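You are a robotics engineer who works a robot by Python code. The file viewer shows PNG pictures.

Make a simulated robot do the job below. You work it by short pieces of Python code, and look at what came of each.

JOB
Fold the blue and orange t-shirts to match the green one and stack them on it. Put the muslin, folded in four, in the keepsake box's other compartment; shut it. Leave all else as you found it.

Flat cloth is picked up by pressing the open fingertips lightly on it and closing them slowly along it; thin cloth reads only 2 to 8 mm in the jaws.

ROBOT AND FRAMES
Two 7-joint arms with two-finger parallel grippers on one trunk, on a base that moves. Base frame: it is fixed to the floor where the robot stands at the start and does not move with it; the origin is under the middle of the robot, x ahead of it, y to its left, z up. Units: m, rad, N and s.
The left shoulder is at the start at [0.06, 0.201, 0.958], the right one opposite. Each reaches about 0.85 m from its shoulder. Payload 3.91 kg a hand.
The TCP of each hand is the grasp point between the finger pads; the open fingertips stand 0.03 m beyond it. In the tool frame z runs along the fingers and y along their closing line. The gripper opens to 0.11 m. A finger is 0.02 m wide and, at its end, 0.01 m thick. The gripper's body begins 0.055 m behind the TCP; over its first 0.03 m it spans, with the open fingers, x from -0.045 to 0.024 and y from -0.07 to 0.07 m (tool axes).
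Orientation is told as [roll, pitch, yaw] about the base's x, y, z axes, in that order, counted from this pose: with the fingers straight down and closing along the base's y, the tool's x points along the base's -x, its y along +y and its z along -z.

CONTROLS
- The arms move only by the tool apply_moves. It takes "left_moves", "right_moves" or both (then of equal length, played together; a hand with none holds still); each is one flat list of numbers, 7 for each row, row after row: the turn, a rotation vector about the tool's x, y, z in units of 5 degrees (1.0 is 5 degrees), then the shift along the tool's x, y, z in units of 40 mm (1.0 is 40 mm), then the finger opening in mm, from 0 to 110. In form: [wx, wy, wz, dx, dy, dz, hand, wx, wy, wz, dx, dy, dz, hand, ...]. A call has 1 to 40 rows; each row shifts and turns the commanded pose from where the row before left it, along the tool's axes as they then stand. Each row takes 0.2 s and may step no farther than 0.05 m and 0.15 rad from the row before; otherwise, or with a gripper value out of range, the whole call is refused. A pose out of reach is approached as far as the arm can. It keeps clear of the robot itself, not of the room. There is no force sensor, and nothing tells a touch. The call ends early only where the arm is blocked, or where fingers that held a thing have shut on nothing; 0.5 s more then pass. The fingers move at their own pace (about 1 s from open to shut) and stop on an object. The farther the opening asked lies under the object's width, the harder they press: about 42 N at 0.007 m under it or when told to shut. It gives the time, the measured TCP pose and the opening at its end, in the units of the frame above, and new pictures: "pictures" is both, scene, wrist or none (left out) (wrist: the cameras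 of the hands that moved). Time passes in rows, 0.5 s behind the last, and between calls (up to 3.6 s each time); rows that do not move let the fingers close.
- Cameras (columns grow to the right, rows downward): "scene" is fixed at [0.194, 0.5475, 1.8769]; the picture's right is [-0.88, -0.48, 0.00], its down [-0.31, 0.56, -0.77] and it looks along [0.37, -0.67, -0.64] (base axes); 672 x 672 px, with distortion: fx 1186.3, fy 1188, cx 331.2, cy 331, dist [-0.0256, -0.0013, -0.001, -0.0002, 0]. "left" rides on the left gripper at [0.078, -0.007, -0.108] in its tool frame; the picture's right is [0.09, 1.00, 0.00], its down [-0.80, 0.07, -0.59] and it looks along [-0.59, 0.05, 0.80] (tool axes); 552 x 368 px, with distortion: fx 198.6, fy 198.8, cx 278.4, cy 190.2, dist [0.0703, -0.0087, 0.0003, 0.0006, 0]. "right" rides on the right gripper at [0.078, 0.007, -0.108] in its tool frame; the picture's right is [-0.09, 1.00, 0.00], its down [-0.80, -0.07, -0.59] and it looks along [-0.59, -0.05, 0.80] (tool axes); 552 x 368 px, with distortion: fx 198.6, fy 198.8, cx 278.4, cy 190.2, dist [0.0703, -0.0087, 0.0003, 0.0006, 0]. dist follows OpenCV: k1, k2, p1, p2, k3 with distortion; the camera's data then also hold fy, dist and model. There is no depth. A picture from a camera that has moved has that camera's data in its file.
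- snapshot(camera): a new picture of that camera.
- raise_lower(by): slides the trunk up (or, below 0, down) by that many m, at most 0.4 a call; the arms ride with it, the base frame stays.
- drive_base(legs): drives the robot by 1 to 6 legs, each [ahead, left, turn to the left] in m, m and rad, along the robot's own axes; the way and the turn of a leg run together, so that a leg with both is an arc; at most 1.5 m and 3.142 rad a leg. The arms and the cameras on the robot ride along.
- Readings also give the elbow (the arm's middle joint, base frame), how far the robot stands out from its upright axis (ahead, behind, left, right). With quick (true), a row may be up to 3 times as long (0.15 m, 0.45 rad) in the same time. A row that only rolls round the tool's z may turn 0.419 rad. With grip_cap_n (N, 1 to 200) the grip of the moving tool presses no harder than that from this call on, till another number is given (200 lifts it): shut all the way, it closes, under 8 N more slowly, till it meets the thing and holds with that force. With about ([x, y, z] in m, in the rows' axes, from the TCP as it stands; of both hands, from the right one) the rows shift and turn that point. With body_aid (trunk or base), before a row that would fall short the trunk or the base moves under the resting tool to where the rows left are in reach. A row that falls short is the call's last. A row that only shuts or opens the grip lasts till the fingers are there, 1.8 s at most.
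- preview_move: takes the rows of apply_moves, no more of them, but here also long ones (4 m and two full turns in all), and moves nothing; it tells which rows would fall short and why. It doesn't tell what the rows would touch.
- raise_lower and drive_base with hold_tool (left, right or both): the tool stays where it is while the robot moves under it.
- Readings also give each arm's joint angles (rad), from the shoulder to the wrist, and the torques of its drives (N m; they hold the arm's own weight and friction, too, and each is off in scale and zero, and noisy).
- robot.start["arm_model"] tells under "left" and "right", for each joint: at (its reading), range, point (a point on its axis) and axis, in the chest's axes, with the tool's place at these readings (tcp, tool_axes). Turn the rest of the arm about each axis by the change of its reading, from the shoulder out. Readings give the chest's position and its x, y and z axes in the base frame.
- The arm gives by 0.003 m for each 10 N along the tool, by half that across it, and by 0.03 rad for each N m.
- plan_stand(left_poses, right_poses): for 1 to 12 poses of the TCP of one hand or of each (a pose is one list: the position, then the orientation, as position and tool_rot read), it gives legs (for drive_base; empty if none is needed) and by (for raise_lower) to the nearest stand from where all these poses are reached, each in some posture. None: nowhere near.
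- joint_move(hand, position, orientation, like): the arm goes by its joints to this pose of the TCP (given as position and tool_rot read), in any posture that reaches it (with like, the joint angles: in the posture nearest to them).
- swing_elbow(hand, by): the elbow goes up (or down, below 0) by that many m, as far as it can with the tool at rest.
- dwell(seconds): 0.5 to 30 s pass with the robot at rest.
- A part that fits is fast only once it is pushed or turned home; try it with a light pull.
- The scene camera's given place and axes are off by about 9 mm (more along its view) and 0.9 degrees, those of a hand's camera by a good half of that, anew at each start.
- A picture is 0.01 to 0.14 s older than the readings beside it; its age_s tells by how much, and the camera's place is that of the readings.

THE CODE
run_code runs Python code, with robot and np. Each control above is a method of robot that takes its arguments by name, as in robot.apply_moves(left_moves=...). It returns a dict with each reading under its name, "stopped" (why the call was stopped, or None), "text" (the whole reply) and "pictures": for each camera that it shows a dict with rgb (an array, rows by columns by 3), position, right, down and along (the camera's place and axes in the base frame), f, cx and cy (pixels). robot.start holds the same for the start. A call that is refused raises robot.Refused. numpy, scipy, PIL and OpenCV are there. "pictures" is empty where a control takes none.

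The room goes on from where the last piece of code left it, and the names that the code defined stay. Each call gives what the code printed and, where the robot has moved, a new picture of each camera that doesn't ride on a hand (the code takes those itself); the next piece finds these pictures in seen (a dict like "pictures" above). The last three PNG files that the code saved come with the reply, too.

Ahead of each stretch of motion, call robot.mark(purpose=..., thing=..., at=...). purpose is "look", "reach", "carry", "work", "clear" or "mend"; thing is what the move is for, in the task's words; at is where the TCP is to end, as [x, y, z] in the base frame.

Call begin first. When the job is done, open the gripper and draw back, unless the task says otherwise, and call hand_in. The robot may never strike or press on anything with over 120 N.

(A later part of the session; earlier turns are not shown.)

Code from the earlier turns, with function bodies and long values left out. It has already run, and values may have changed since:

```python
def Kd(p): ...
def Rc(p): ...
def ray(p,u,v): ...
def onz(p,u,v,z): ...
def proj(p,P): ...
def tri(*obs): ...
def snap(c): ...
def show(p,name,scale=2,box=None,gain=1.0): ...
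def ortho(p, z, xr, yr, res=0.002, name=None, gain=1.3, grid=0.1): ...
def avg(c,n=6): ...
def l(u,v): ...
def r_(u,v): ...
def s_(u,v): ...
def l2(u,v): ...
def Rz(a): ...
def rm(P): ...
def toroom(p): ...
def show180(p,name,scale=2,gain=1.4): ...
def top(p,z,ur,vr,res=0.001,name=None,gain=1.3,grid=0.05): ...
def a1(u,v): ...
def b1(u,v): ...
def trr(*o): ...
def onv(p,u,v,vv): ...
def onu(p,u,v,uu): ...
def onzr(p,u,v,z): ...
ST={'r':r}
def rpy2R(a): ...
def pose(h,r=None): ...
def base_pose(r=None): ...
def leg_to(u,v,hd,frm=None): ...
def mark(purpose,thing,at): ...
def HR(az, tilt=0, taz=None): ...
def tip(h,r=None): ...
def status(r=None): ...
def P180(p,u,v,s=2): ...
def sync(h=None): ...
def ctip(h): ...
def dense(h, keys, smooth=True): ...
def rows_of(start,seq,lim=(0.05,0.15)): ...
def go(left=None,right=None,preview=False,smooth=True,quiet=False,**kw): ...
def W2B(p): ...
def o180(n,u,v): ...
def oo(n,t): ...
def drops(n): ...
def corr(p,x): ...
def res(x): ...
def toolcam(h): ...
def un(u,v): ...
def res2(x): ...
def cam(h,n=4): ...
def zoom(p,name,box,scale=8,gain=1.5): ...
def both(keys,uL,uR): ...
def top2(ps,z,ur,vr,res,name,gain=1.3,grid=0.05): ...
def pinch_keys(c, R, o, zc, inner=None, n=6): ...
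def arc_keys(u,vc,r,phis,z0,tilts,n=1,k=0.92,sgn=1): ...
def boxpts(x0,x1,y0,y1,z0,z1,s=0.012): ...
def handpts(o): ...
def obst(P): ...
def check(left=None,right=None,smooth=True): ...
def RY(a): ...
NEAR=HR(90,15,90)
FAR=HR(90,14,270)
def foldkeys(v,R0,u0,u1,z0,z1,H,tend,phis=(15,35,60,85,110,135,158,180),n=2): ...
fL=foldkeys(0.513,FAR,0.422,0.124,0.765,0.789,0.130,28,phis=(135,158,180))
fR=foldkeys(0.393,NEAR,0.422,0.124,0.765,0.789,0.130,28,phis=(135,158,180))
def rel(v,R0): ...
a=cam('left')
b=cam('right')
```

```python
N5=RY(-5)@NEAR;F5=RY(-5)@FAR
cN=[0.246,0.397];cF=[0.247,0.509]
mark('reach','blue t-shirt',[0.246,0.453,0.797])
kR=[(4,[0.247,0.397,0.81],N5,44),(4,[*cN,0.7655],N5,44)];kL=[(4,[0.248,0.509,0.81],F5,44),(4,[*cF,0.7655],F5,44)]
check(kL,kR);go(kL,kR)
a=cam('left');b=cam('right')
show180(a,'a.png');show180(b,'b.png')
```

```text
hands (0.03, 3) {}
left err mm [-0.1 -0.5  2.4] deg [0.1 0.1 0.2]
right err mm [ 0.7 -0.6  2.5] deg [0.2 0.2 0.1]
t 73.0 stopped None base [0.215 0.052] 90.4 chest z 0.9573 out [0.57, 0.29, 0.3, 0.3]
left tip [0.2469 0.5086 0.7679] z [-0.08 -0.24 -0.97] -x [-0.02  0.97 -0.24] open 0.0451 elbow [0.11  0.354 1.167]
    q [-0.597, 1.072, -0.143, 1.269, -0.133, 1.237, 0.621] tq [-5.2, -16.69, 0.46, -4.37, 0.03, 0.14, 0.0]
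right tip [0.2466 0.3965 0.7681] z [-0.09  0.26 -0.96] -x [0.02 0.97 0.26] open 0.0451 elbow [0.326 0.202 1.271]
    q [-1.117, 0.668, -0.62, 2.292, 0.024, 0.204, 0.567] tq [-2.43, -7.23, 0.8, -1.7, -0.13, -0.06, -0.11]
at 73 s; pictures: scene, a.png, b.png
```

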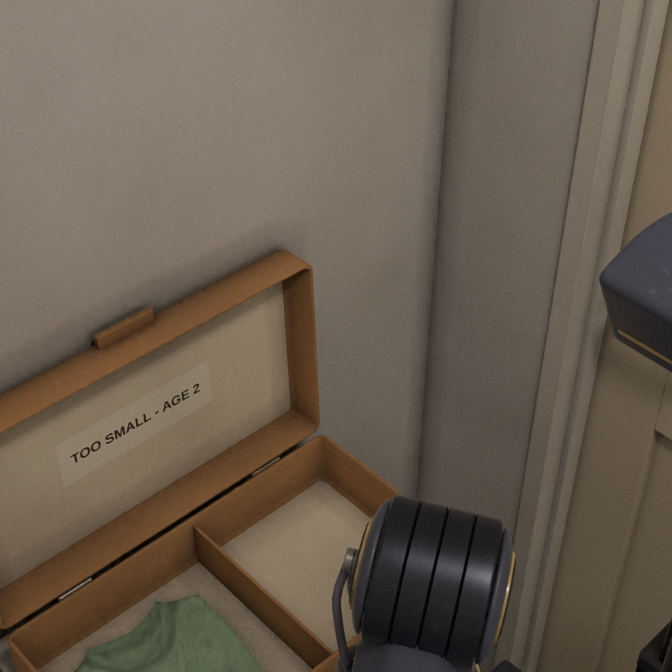

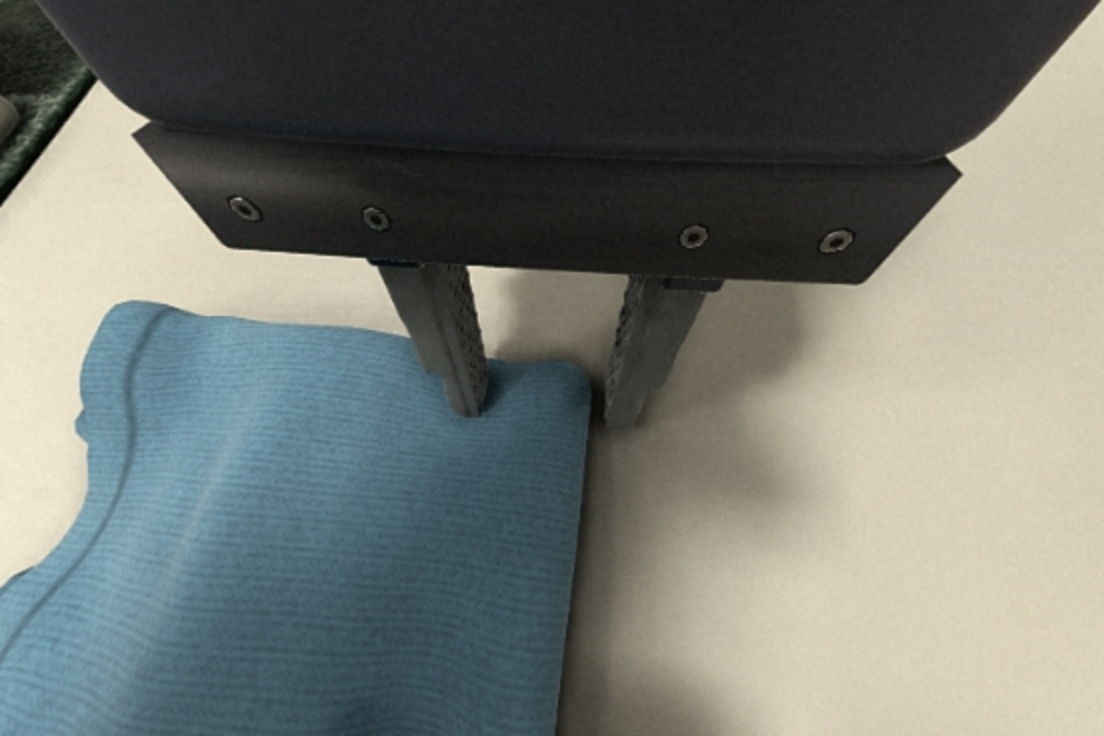

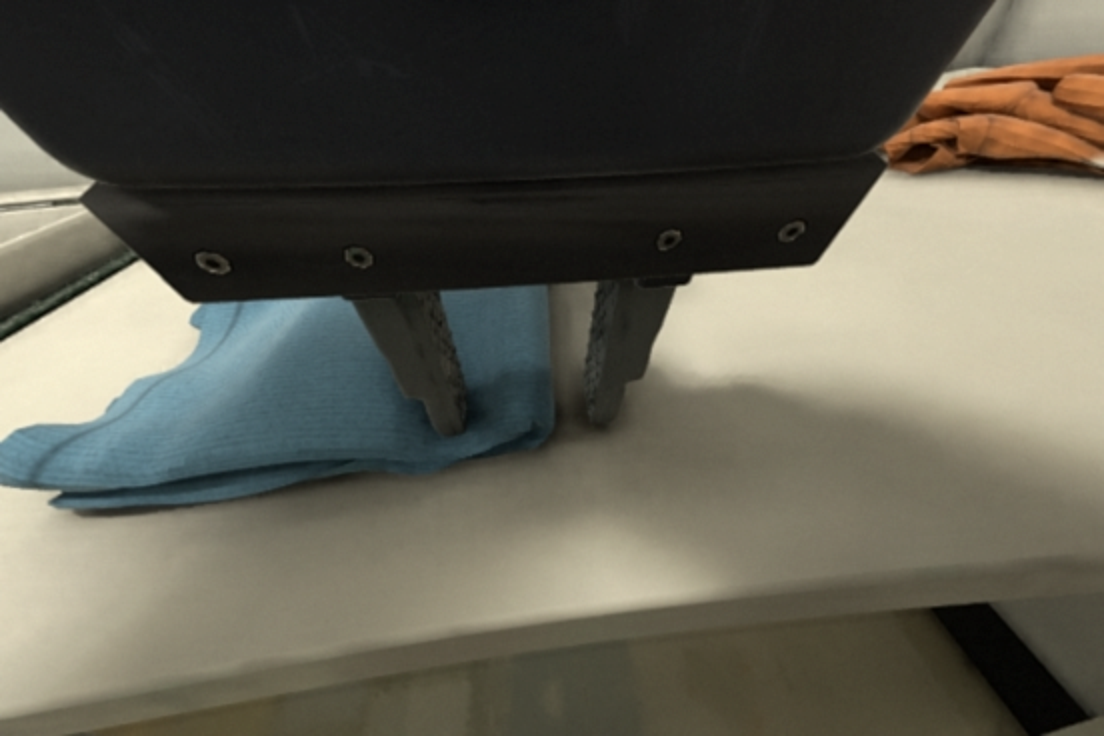

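```python
mark('carry','blue t-shirt',[0.246,0.453,0.797])
def pk(c,R,o,z0,z1,n=7): return [(n,[c[0],c[1],z1],R,6),(1,None,None,0),(2,None,None,0)]
go(pk(cF,F5,44,0.7655,0.7662),pk(cN,N5,44,0.7655,0.7662))
a=cam('left');b=cam('right')
show180(a,'a.png');show180(b,'b.png')
```

```text
left err mm [-0.3 -0.2  2.1] deg [-0.  -0.1 -0. ]
right err mm [ 0.1 -0.7  2.4] deg [ 0.2  0.2 -0.2]
t 82.9 stopped None base [0.215 0.052] 90.4 chest z 0.9571 out [0.58, 0.29, 0.3, 0.3]
left tip [0.2467 0.5088 0.7683] z [-0.08 -0.24 -0.97] -x [-0.02  0.97 -0.24] open 0.0061 elbow [0.109 0.355 1.166]
    q [-0.595, 1.073, -0.141, 1.264, -0.133, 1.244, 0.616] tq [-5.24, -16.36, 0.7, -3.81, 0.09, -0.01, 0.0]
right tip [0.2461 0.3964 0.7687] z [-0.09  0.26 -0.96] -x [0.03 0.96 0.26] open 0.0064 elbow [0.326 0.201 1.271]
    q [-1.122, 0.668, -0.623, 2.292, 0.026, 0.206, 0.572] tq [-2.32, -6.58, 0.3, -1.52, -0.13, 0.19, -0.06]
at 83 s; pictures: scene, a.png, b.png
```

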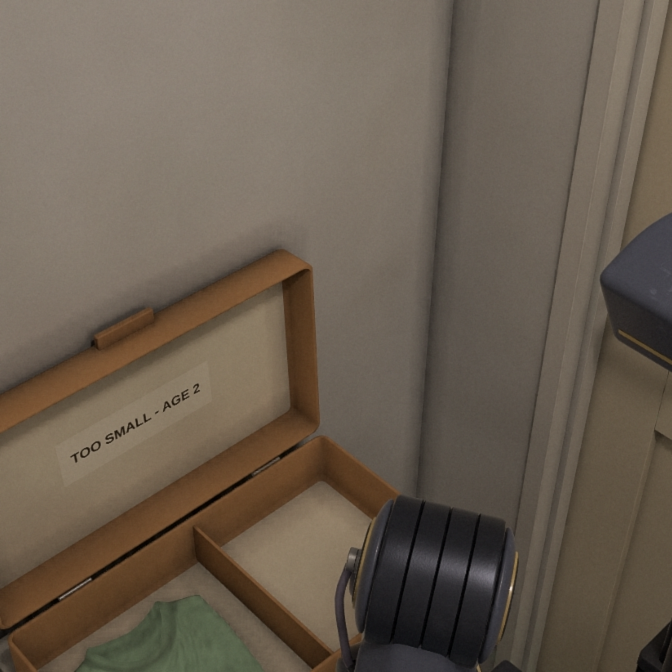

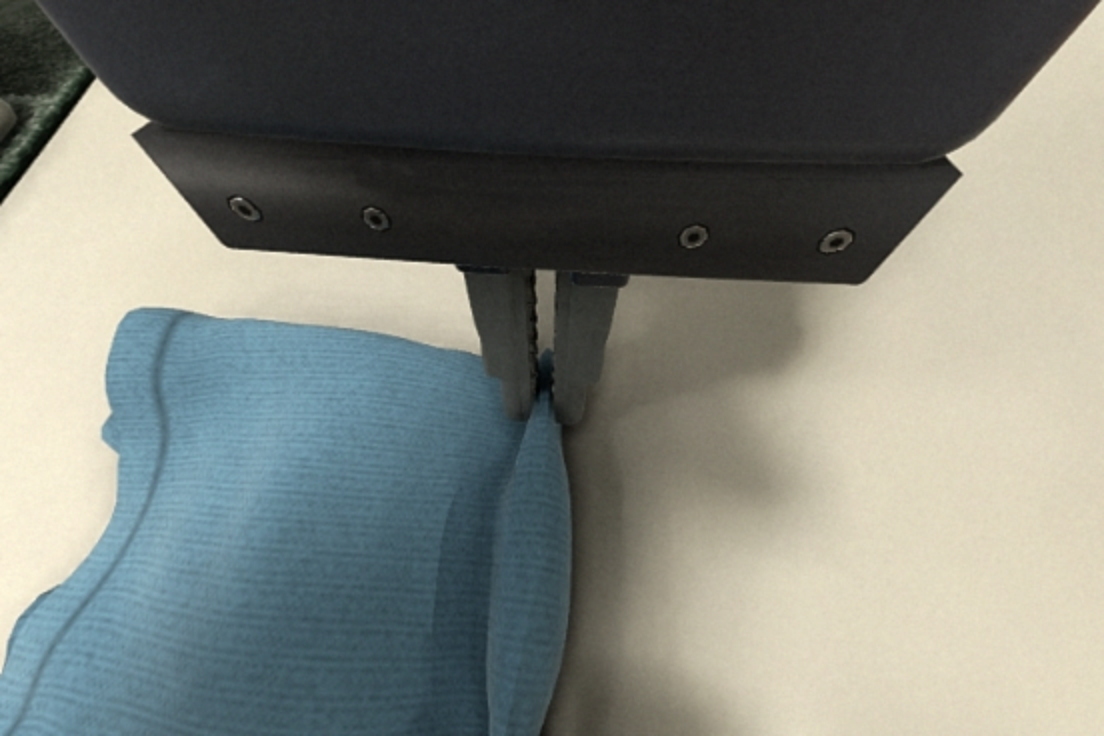

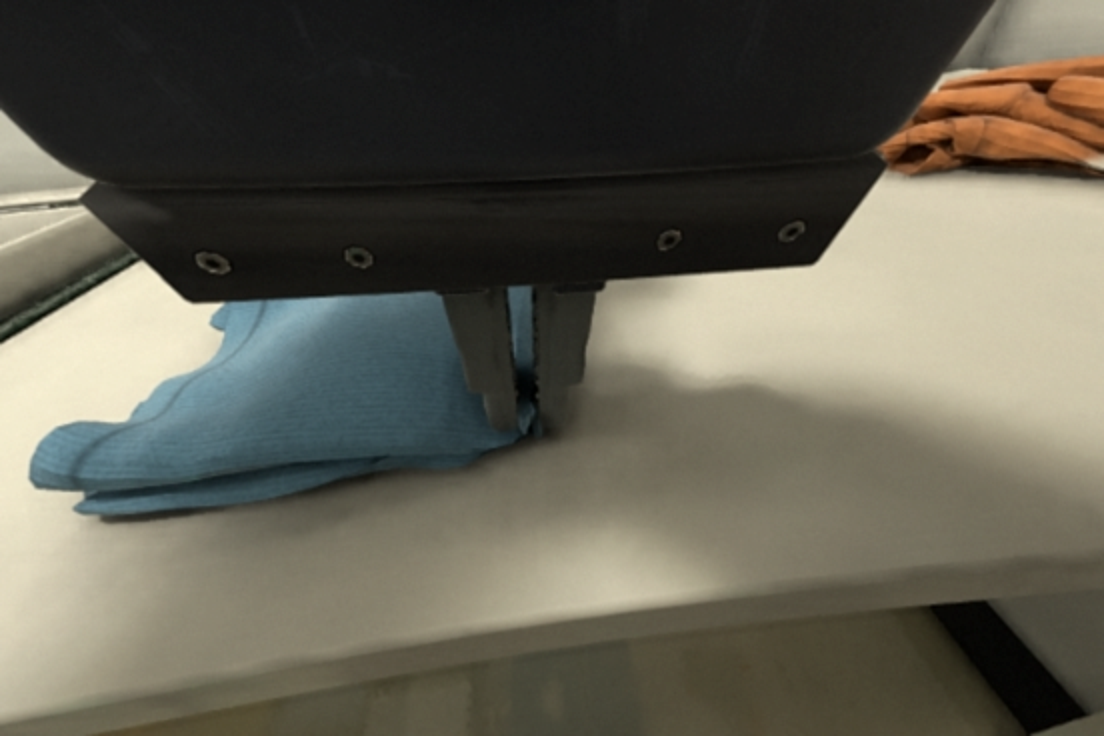

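```python
def pair(keys,sep,RL,RR):
    # keys: (n, centre xyz, yaw deg, lean toward packet's +u deg, opening); left hand on the packet's +v side
    L=[];R=[]
    for n,c,yaw,lean,o in keys:
        Y=Rz(np.radians(yaw));d=Y@np.array([0,sep/2,0])
        L.append((n,np.array(c)+d,Y@RY(lean)@RL,o));R.append((n,np.array(c)-d,Y@RY(lean)@RR,o))
    return L,R
ks=[(2,[0.243,0.453,0.795],0,-4,0),(3,[0.215,0.453,0.875],0,-2,0),(3,[0.175,0.46,0.965],0,0,0),(2,[0.165,0.468,1.0],6,2,0)]+[(1,[0.165-0.013*t,0.468+0.035*t,1.0+0.045*t],6+69*t,2+8*t,0) for t in np.linspace(0,1,12)[1:]]
kL,kR=pair(ks,0.113,FAR,NEAR)
check(kL,kR);r=go(kL,kR,preview=True)
if 'every row' in r['text']:
    mark('carry','blue t-shirt',[0.152,0.50,1.075])
    go(kL,kR)
    a=cam('left');b=cam('right')
    show180(a,'a.png');show180(b,'b.png')
```

```text
hands (0.031, 0) {}
every row is in reach
left err mm [-0.5 -0.8  0.7] deg [-0.2 -0.2  0.3]
right err mm [-0.  -0.9  0.5] deg [0.3 0.1 0.2]
t 91.6 stopped None base [0.215 0.052] 90.4 chest z 0.9573 out [0.52, 0.29, 0.32, 0.3]
left tip [0.097  0.5168 1.0457] z [ 0.28  0.1  -0.96] -x [-0.93  0.29 -0.24] open 0.0055 elbow [-0.047  0.191  1.28 ]
    q [-0.606, 0.3, -0.37, 1.407, 0.021, 1.374, 1.522] tq [-3.33, -8.79, 1.2, -6.15, 0.28, -0.21, 0.1]
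right tip [0.2065 0.4876 1.0455] z [-0.21  0.23 -0.95] -x [-0.94  0.2   0.26] open 0.0059 elbow [0.421 0.166 1.291]
    q [-1.094, 0.367, -0.574, 1.51, -0.047, 1.189, -0.792] tq [-3.53, -7.27, 0.97, -6.15, -0.28, -0.31, -0.1]
at 92 s; pictures: scene, a.png, b.png
```

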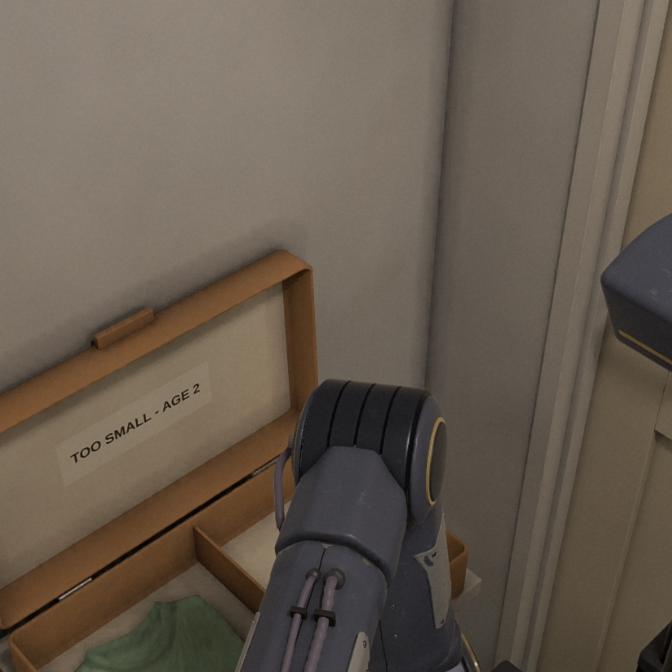

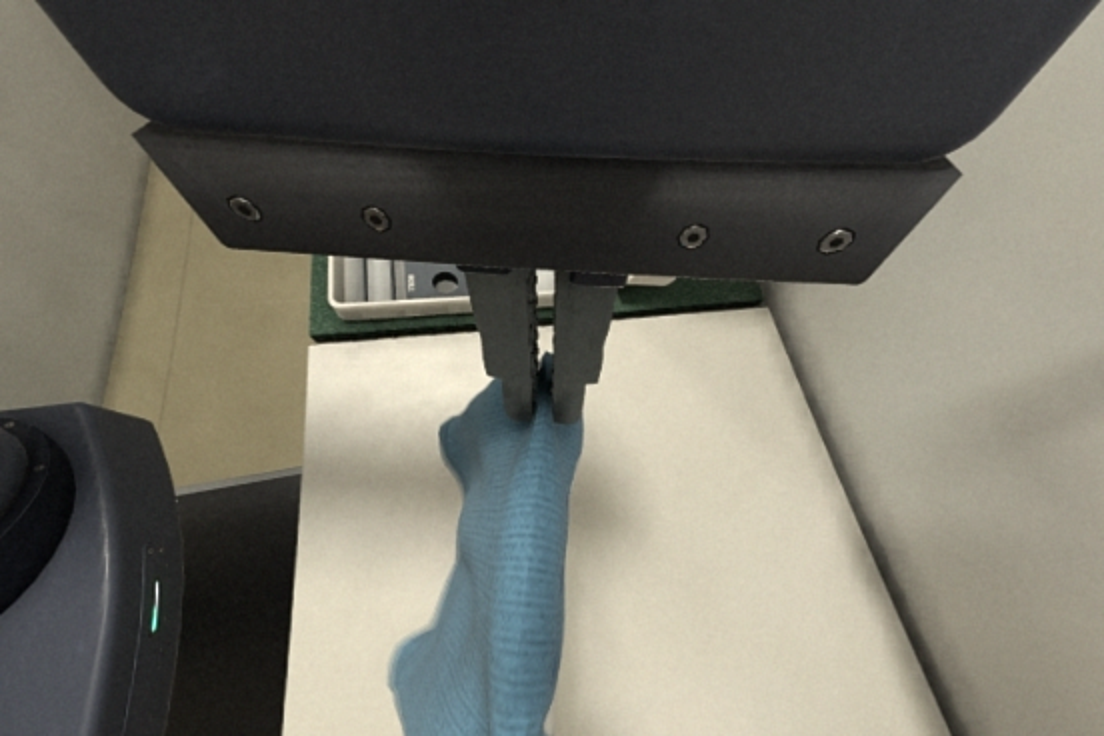

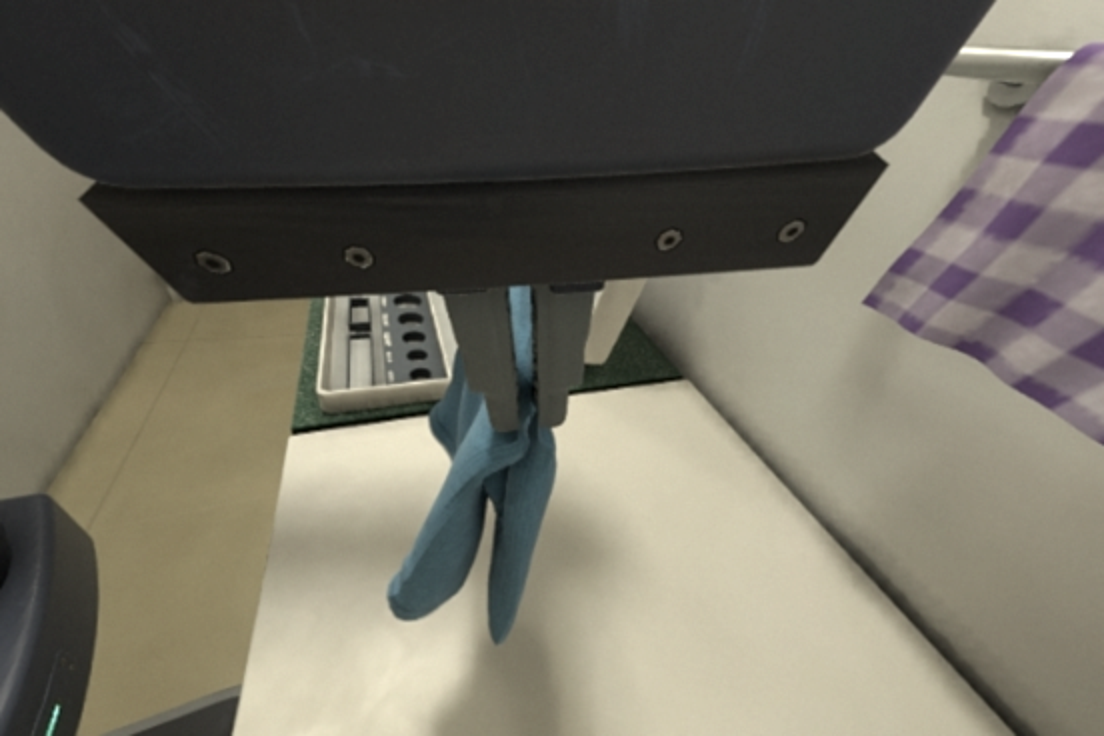

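```python
def drive(u,v,hd,**kw):
    b0=ST['r']
    ST['r']=robot.drive_base(legs=[leg_to(u,v,hd)],**kw)
    if ST['r']['stopped']: print(ST['r']['text'])
    sync();status()
mark('carry','blue t-shirt',[0.61,0.195,1.075])
drive(0.19,0.02,15.4)
a=cam('left');b=cam('right')
show180(a,'a.png');show180(b,'b.png')
```

```text
t 95.5 stopped None base [0.186 0.019] 15.6 chest z 0.9573 out [0.52, 0.29, 0.33, 0.3]
left tip [0.608  0.2481 1.0454] z [ 0.17 -0.25 -0.95] -x [ 0.04  0.97 -0.24] open 0.0053 elbow [0.254 0.305 1.28 ]
    q [-0.606, 0.297, -0.368, 1.415, 0.021, 1.365, 1.517] tq [-3.8, -9.56, 1.43, -6.16, 0.25, -0.27, -0.04]
right tip [0.6084 0.1344 1.0457] z [ 0.17  0.26 -0.95] -x [-0.04  0.97  0.26] open 0.0059 elbow [ 0.353 -0.154  1.291]
    q [-1.093, 0.367, -0.574, 1.51, -0.049, 1.19, -0.791] tq [-3.47, -7.05, 1.07, -6.33, -0.14, -0.3, 0.1]
at 96 s; pictures: scene, a.png, b.png
```

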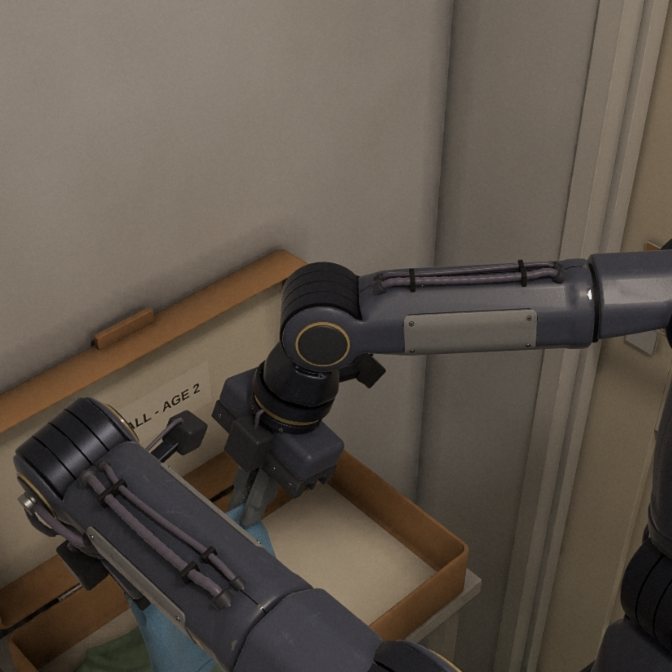

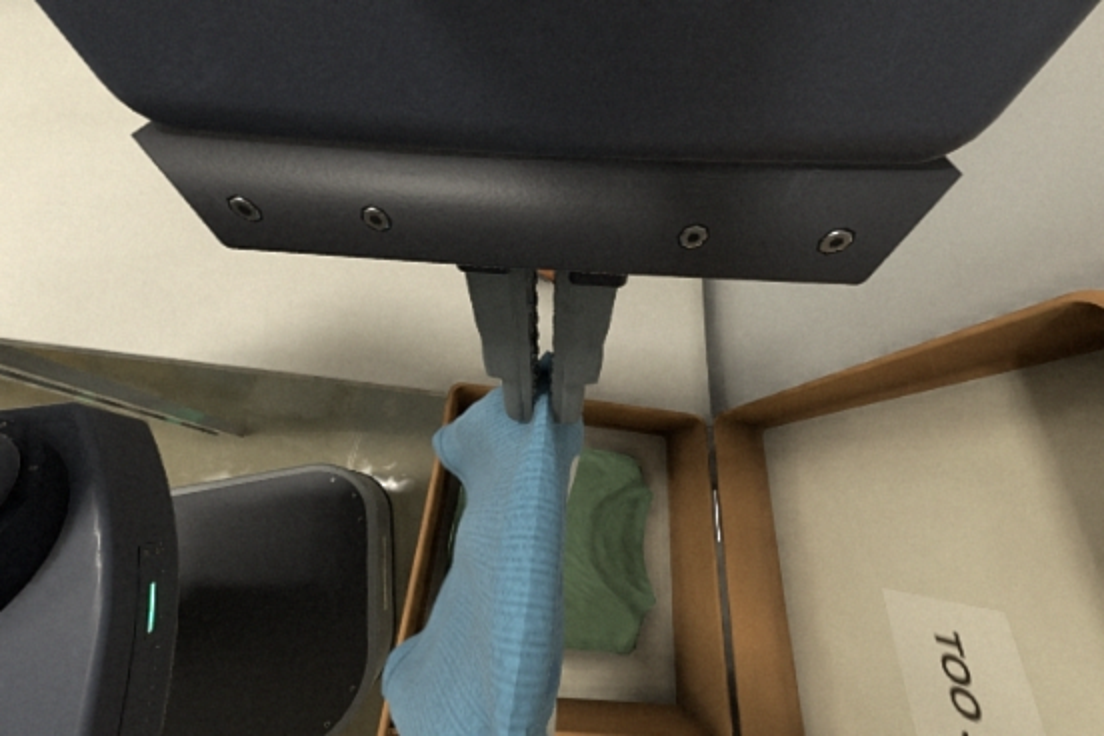

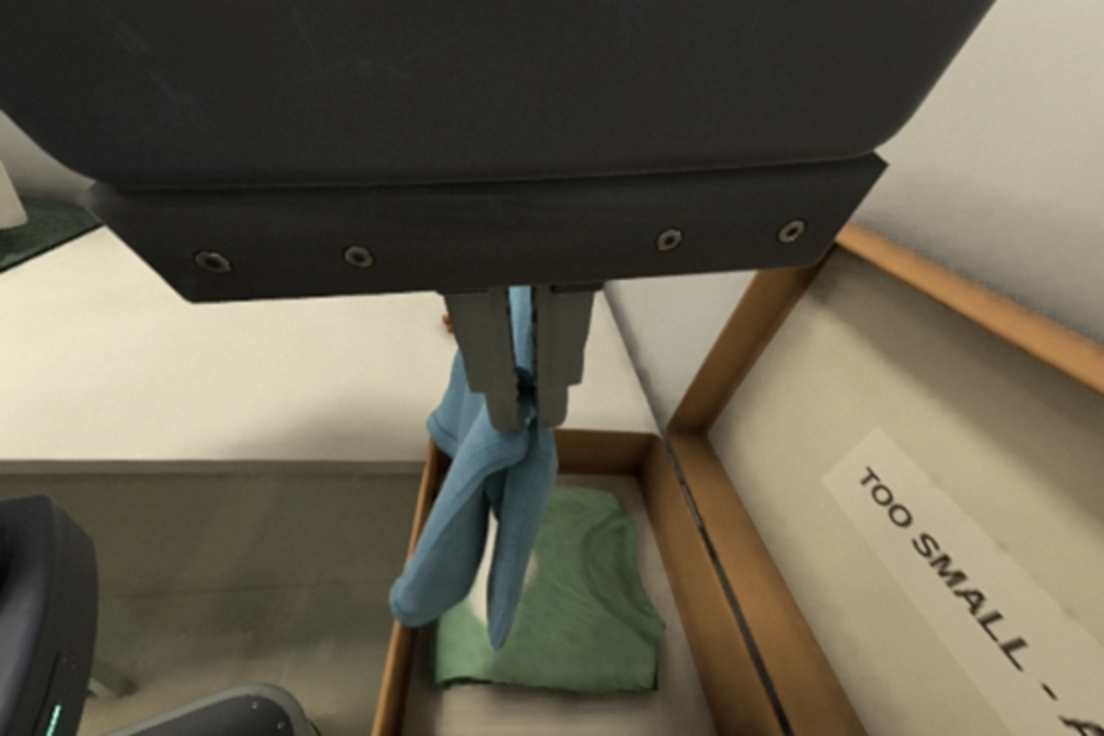

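```python
top2([a,b],0.783,(0.5,0.85),(0.0,0.36),0.0005,'a.png',1.5)
print('hem near',onv(*P180(b,405,622),0.115),'collar near',onv(*P180(b,498,648),0.118))
print('hem near tri',trr(P180(b,392,598),P180(a,385,680)),'hem far tri',trr(P180(b,428,420),P180(a,433,440)))
print('collar tip',trr(P180(b,664,625),P180(a,655,603)),trr(P180(b,634,520),P180(a,651,490)))
print('shoulder',trr(P180(b,657,690),P180(a,635,652)),trr(P180(b,612,492),P180(a,635,458)))
print('rim BL',trr(P180(b,658,434),P180(a,706,418)),'floor BL',trr(P180(b,638,476),P180(a,667,436)),'rim FL',onzr(*P180(a,452,386),0.836))
zoom(b,'b.png',(360,380,640,700),6,1.8)
```

```text
hem near [0.562 0.115 0.905] collar near [0.616 0.118 0.847]
hem near tri (array([0.554, 0.124, 0.912]), [0.0, 0.0]) hem far tri (array([0.554, 0.25 , 0.912]), [0.0006, 0.0006])
collar tip (array([0.762, 0.147, 0.783]), [0.0001, 0.0001]) (array([0.766, 0.244, 0.774]), [0.0006, 0.0006])
shoulder (array([0.745, 0.108, 0.775]), [0.0004, 0.0004]) (array([0.748, 0.274, 0.779]), [0.0007, 0.0007])
rim BL (array([0.797, 0.311, 0.836]), [0.0005, 0.0005]) floor BL (array([0.791, 0.304, 0.766]), [0.0012, 0.0012]) rim FL [0.5513 0.3106 0.836 ]
at 96 s; pictures: a.png, b.png
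```

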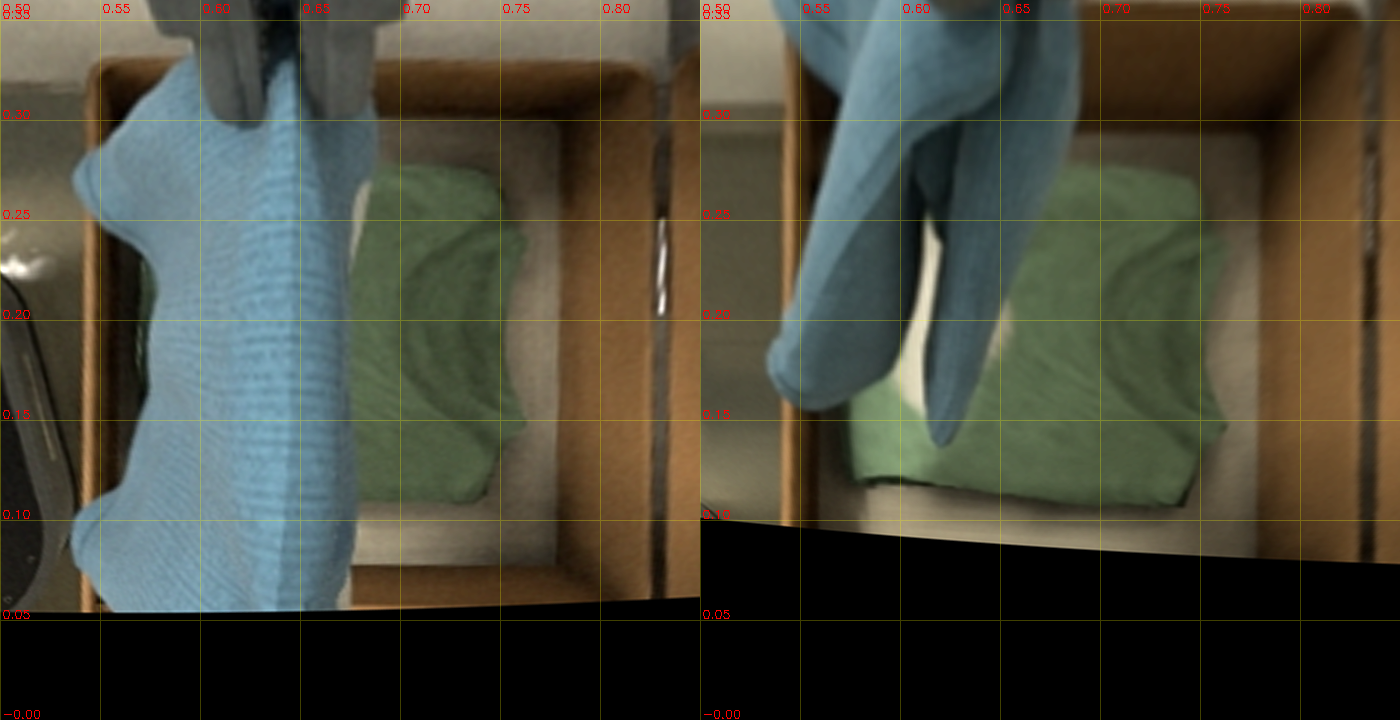

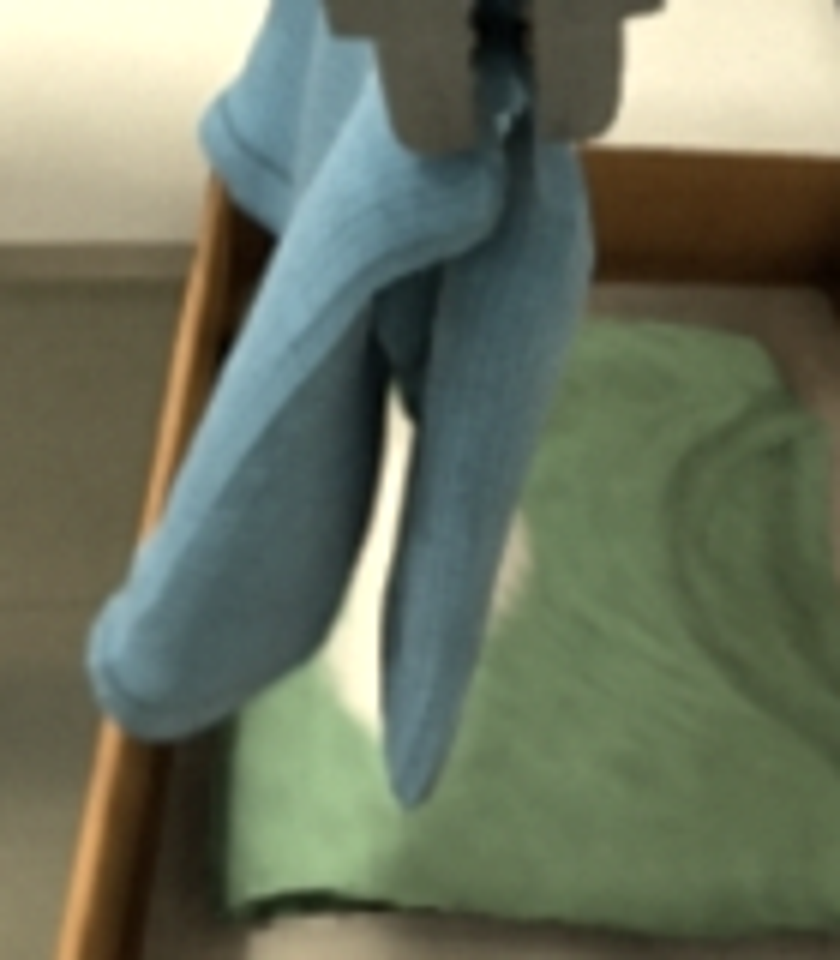

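```python
print('lid top left',trr(P180(b,838,234),P180(a,1090,298)),onv(*P180(b,838,234),0.309),onv(*P180(a,1090,298),0.309))
print('lid bottom left',trr(P180(b,668,428),P180(a,716,418)),'inner',trr(P180(b,707,432),P180(a,763,428)))
ks=[(4,[0.70,0.197,1.045],0,16,0),(4,[0.768,0.197,1.02],0,20,0),(2,[0.764,0.197,0.985],0,20,0),(3,[0.735,0.197,0.968],0,20,0),(3,[0.718,0.197,0.942],0,22,0)]
kL,kR=pair(ks,0.114,FAR,NEAR)
check(kL,kR);r=go(kL,kR,preview=True)
```

```text
lid top left (array([0.87 , 0.329, 1.062]), [0.0088, 0.0088]) [0.858 0.309 1.075] [0.815 0.309 1.08 ]
lid bottom left (array([0.802, 0.309, 0.848]), [0.0013, 0.0013]) inner (array([0.847, 0.305, 0.849]), [0.0006, 0.0006])
hands (0.032, 0) {('left', 'lid'): (0.005, 8), ('right', 'lid'): (0.004, 8)}
every row is in reach
at 97 s; pictures: scene
```

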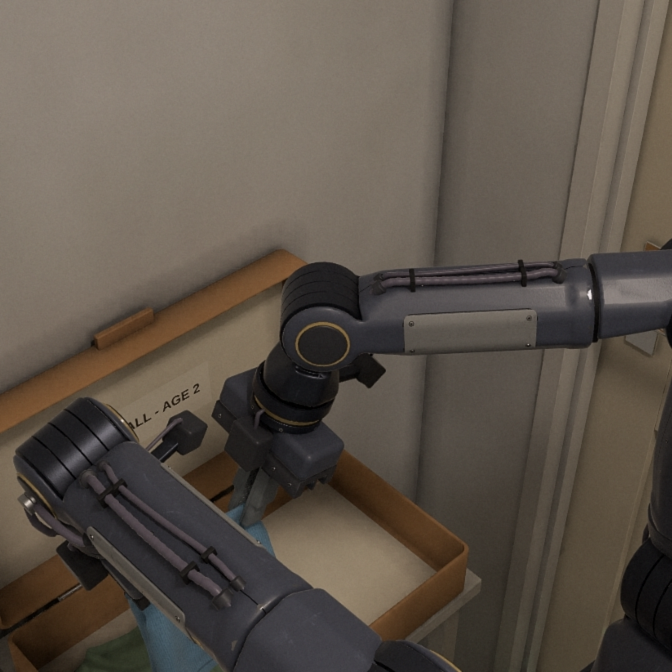

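```python
ks=[(4,[0.70,0.197,1.045],0,18,0),(4,[0.760,0.197,1.02],0,25,0),(2,[0.757,0.197,0.985],0,25,0),(3,[0.730,0.197,0.968],0,24,0),(3,[0.714,0.197,0.944],0,24,0)]
kL,kR=pair(ks,0.114,FAR,NEAR)
check(kL,kR)
mark('carry','blue t-shirt',[0.58,0.197,0.84])
go(kL,kR)
a=cam('left');b=cam('right')
show180(a,'a.png');show180(b,'b.png')
```

```text
hands (0.032, 0) {('left', 'lid'): (0.02, 8), ('right', 'lid'): (0.019, 8)}
left err mm [ 0.3 -0.8  0.3] deg [-0.2 -0.   0.2]
right err mm [0.5 0.4 0.2] deg [0.1 0.2 0.1]
t 100.9 stopped None base [0.186 0.019] 15.6 chest z 0.9573 out [0.6, 0.29, 0.3, 0.3]
left tip [0.7144 0.2532 0.9443] z [ 0.4  -0.24 -0.89] -x [ 0.09  0.97 -0.23] open 0.0053 elbow [0.326 0.3   1.259]
    q [-0.445, 0.51, -0.321, 1.491, 0.147, 0.843, 1.306] tq [-4.61, -12.99, 1.39, -6.5, 0.4, -0.37, -0.06]
right tip [0.7144 0.1405 0.9442] z [ 0.39  0.26 -0.88] -x [-0.11  0.97  0.24] open 0.0057 elbow [ 0.393 -0.097  1.275]
    q [-0.918, 0.564, -0.593, 1.625, -0.072, 0.681, -0.939] tq [-4.27, -10.07, 0.46, -6.12, -0.18, -0.64, 0.0]
at 101 s; pictures: scene, a.png, b.png
```

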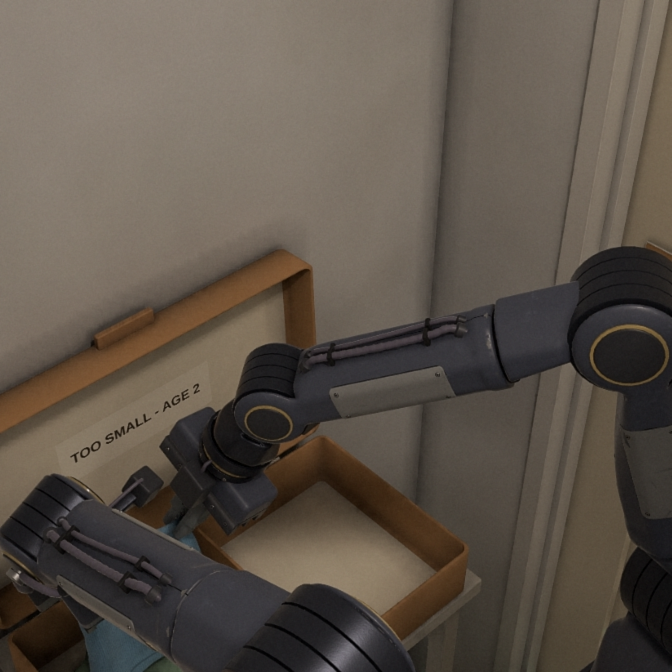

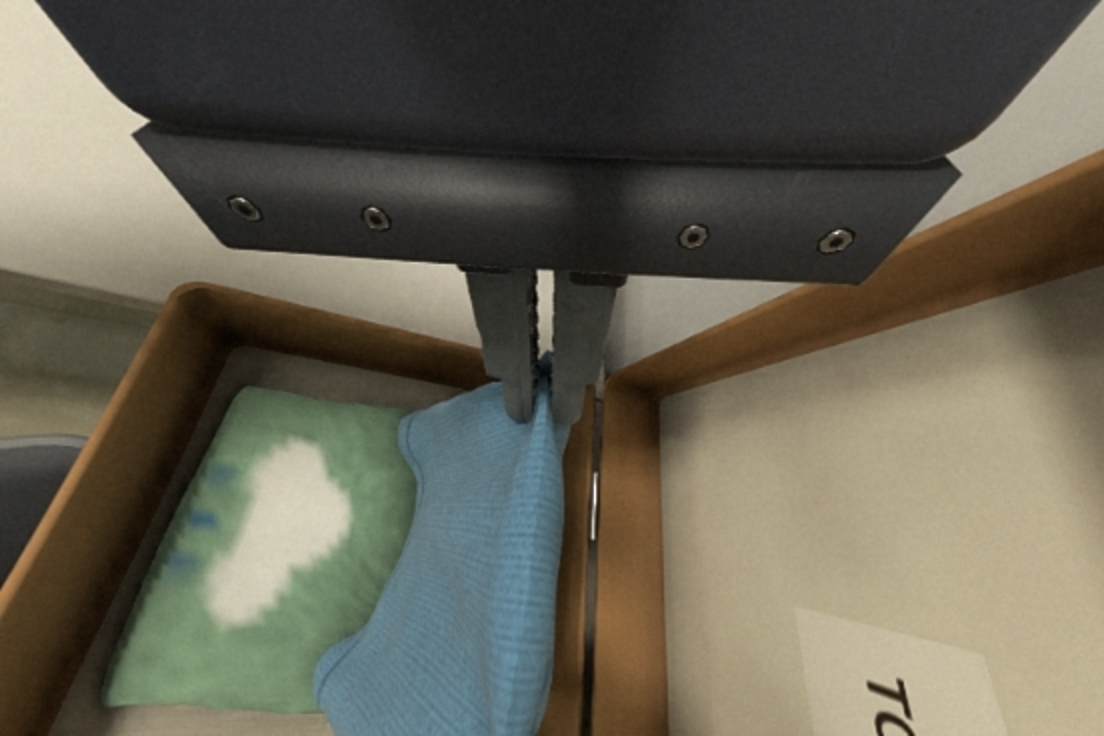

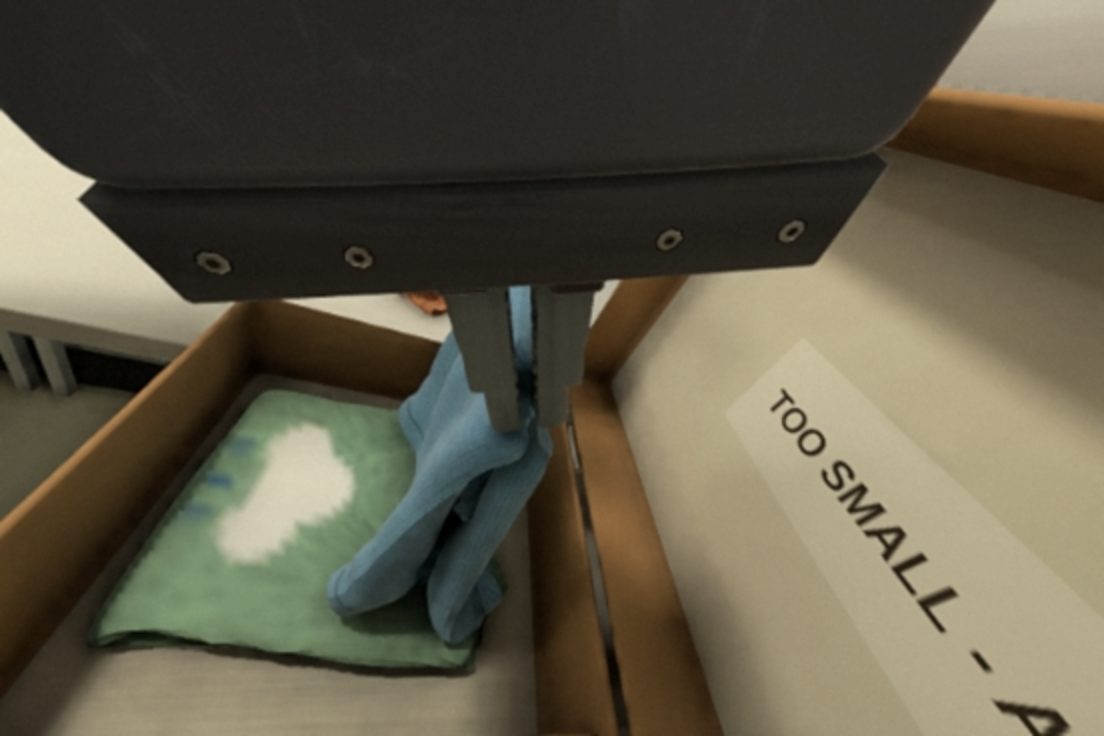

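```python
b=cam('right',8)
zoom(b,'b.png',(300,380,600,700),6,2.0)
print('hem near',trr(P180(b,329,590),P180(a,316,680)),'hem far',trr(P180(b,400,412),P180(a,400,425)))
print('green corners',trr(P180(b,92,635),P180(a,104,702)),trr(P180(b,266,391),P180(a,247,388)),'floor FL',trr(P180(b,257,373),P180(a,232,347)))
print('hem low',onv(*P180(b,345,616),0.122),'shoulder',onzr(*P180(b,455,643),0.785),'collar tip',onzr(*P180(b,503,595),0.785))
```

```text
hem near (array([0.661, 0.131, 0.804]), [0.0005, 0.0005]) hem far (array([0.671, 0.262, 0.797]), [0.0006, 0.0006])
green corners (array([0.575, 0.122, 0.777]), [0.0, 0.0]) (array([0.578, 0.274, 0.78 ]), [0.0006, 0.0006]) floor FL (array([0.56 , 0.302, 0.768]), [0.0006, 0.0006])
hem low [0.672 0.122 0.799] shoulder [0.7322 0.1157 0.785 ] collar tip [0.7602 0.1407 0.785 ]
at 101 s; pictures: b.png
```

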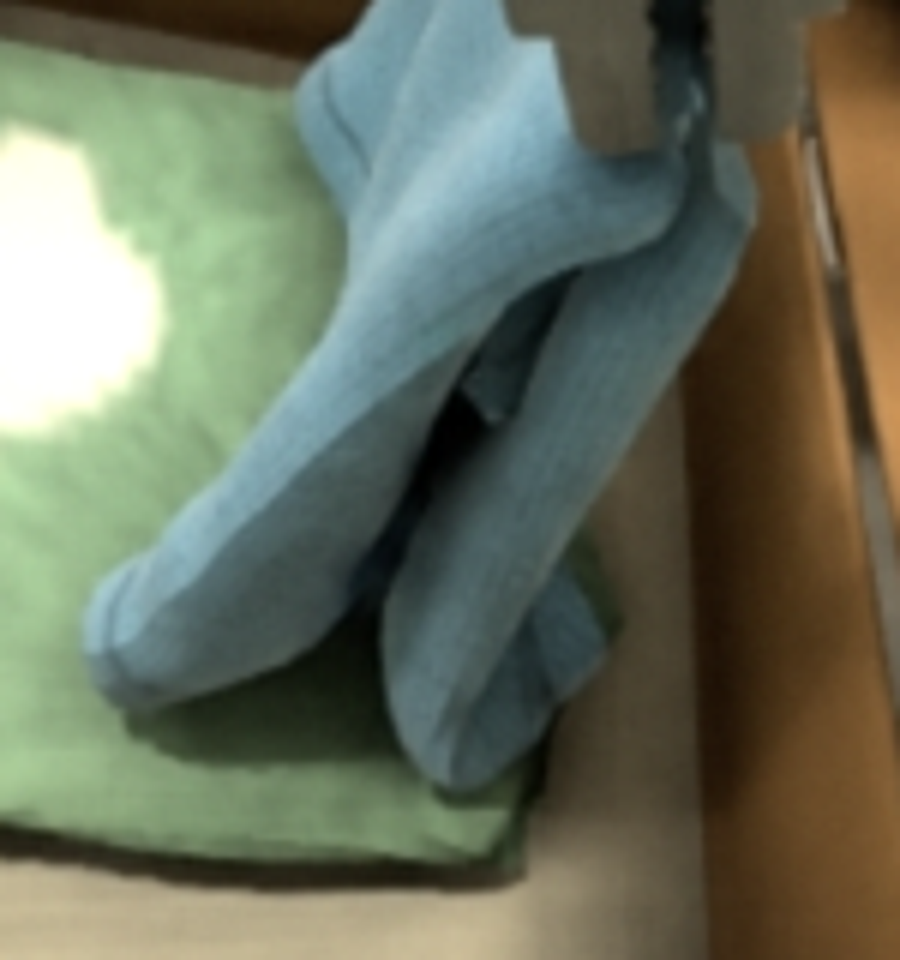

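```python
mark('mend','blue t-shirt',[0.68,0.197,1.08])
ks=[(3,[0.725,0.197,1.0],0,24,0),(3,[0.70,0.197,1.055],0,22,0)]
kL,kR=pair(ks,0.114,FAR,NEAR)
go(kL,kR,quiet=True)
drive(0.186,0.03,72)
```

```text
t 105.6 stopped None base [0.186 0.029] 71.9 chest z 0.9576 out [0.59, 0.29, 0.3, 0.3]
left tip [0.2717 0.5867 1.055 ] z [ 0.41  0.17 -0.9 ] -x [-0.76  0.61 -0.23] open 0.0051 elbow [0.016 0.276 1.27 ]
    q [-0.529, 0.436, -0.34, 1.244, 0.084, 1.194, 1.421] tq [-4.47, -11.88, 0.83, -6.76, 0.31, -0.47, 0.15]
right tip [0.3658 0.5248 1.0553] z [-0.02  0.45 -0.9 ] -x [-0.86  0.45  0.24] open 0.0056 elbow [0.404 0.109 1.285]
    q [-0.995, 0.476, -0.609, 1.375, -0.089, 1.051, -0.916] tq [-3.74, -8.88, 0.91, -6.61, -0.22, -0.5, -0.15]
at 106 s; pictures: scene
```

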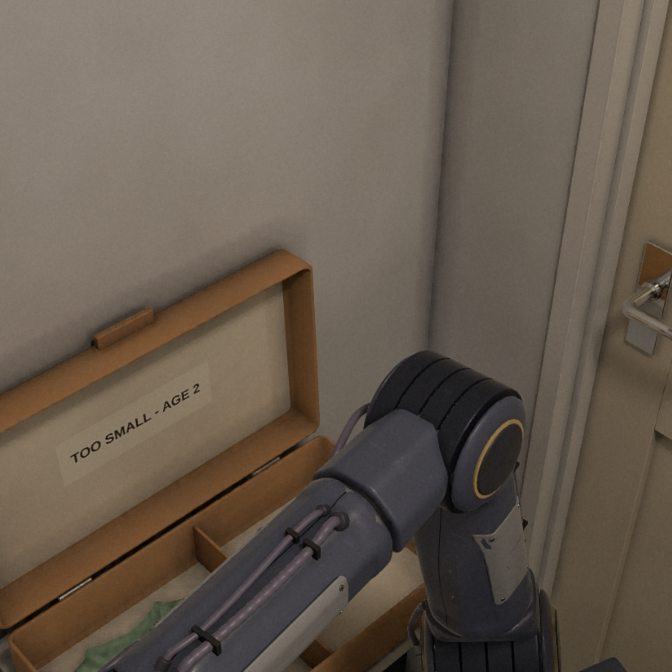

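```python
YW=56.3;D=np.array([np.cos(np.radians(YW)),np.sin(np.radians(YW)),0]);C0=np.array([0.20,0.44,0])
def sz(s,z): return C0+D*s+[0,0,z]
ks=[(5,sz(0.305,1.0),YW,24,0),(2,sz(0.305,0.957),YW,24,0),(2,sz(0.27,0.935),YW,24,0),(2,sz(0.238,0.914),YW,24,0),(3,sz(0.16,0.895),YW,24,0),(3,sz(0.095,0.862),YW,24,0),(3,sz(0.035,0.812),YW,22,0),(3,sz(0,0.782),YW,20,0)]
kL,kR=pair(ks,0.114,FAR,NEAR)
check(kL,kR);r=go(kL,kR,preview=True)
if 'every row' in r['text']:
    mark('mend','blue t-shirt',[0.20,0.44,0.81])
    go(kL,kR)
    a=cam('left');b=cam('right')
    show180(a,'a.png');show180(b,'b.png')
```

```text
hands (0.032, 0) {('left', 'muslin'): (0.012, 4), ('left', 'rail'): (0.034, 5)}
every row is in reach
left err mm [-0.2  0.3  0.2] deg [ 0.1  0.1 -0. ]
right err mm [-0.2  1.1  0.4] deg [-0.1 -0.1 -0. ]
t 111.9 stopped None base [0.186 0.029] 71.8 chest z 0.9574 out [0.45, 0.29, 0.36, 0.29]
left tip [0.1523 0.472  0.7822] z [ 0.38  0.14 -0.91] -x [-0.76  0.61 -0.23] open 0.0051 elbow [-0.04   0.297  1.257]
    q [-0.093, 0.379, -0.211, 2.201, 0.286, 0.321, 0.853] tq [-3.83, -9.96, 0.84, -3.54, 0.17, -0.1, 0.19]
right tip [0.2472 0.4094 0.7823] z [-0.03  0.42 -0.91] -x [-0.85  0.46  0.24] open 0.0056 elbow [0.285 0.138 1.255]
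    q [-1.262, 0.819, -0.597, 2.105, 0.077, 0.169, -0.634] tq [-2.61, -10.2, -0.24, -2.76, -0.18, -0.11, -0.15]
at 112 s; pictures: scene, a.png, b.png
```

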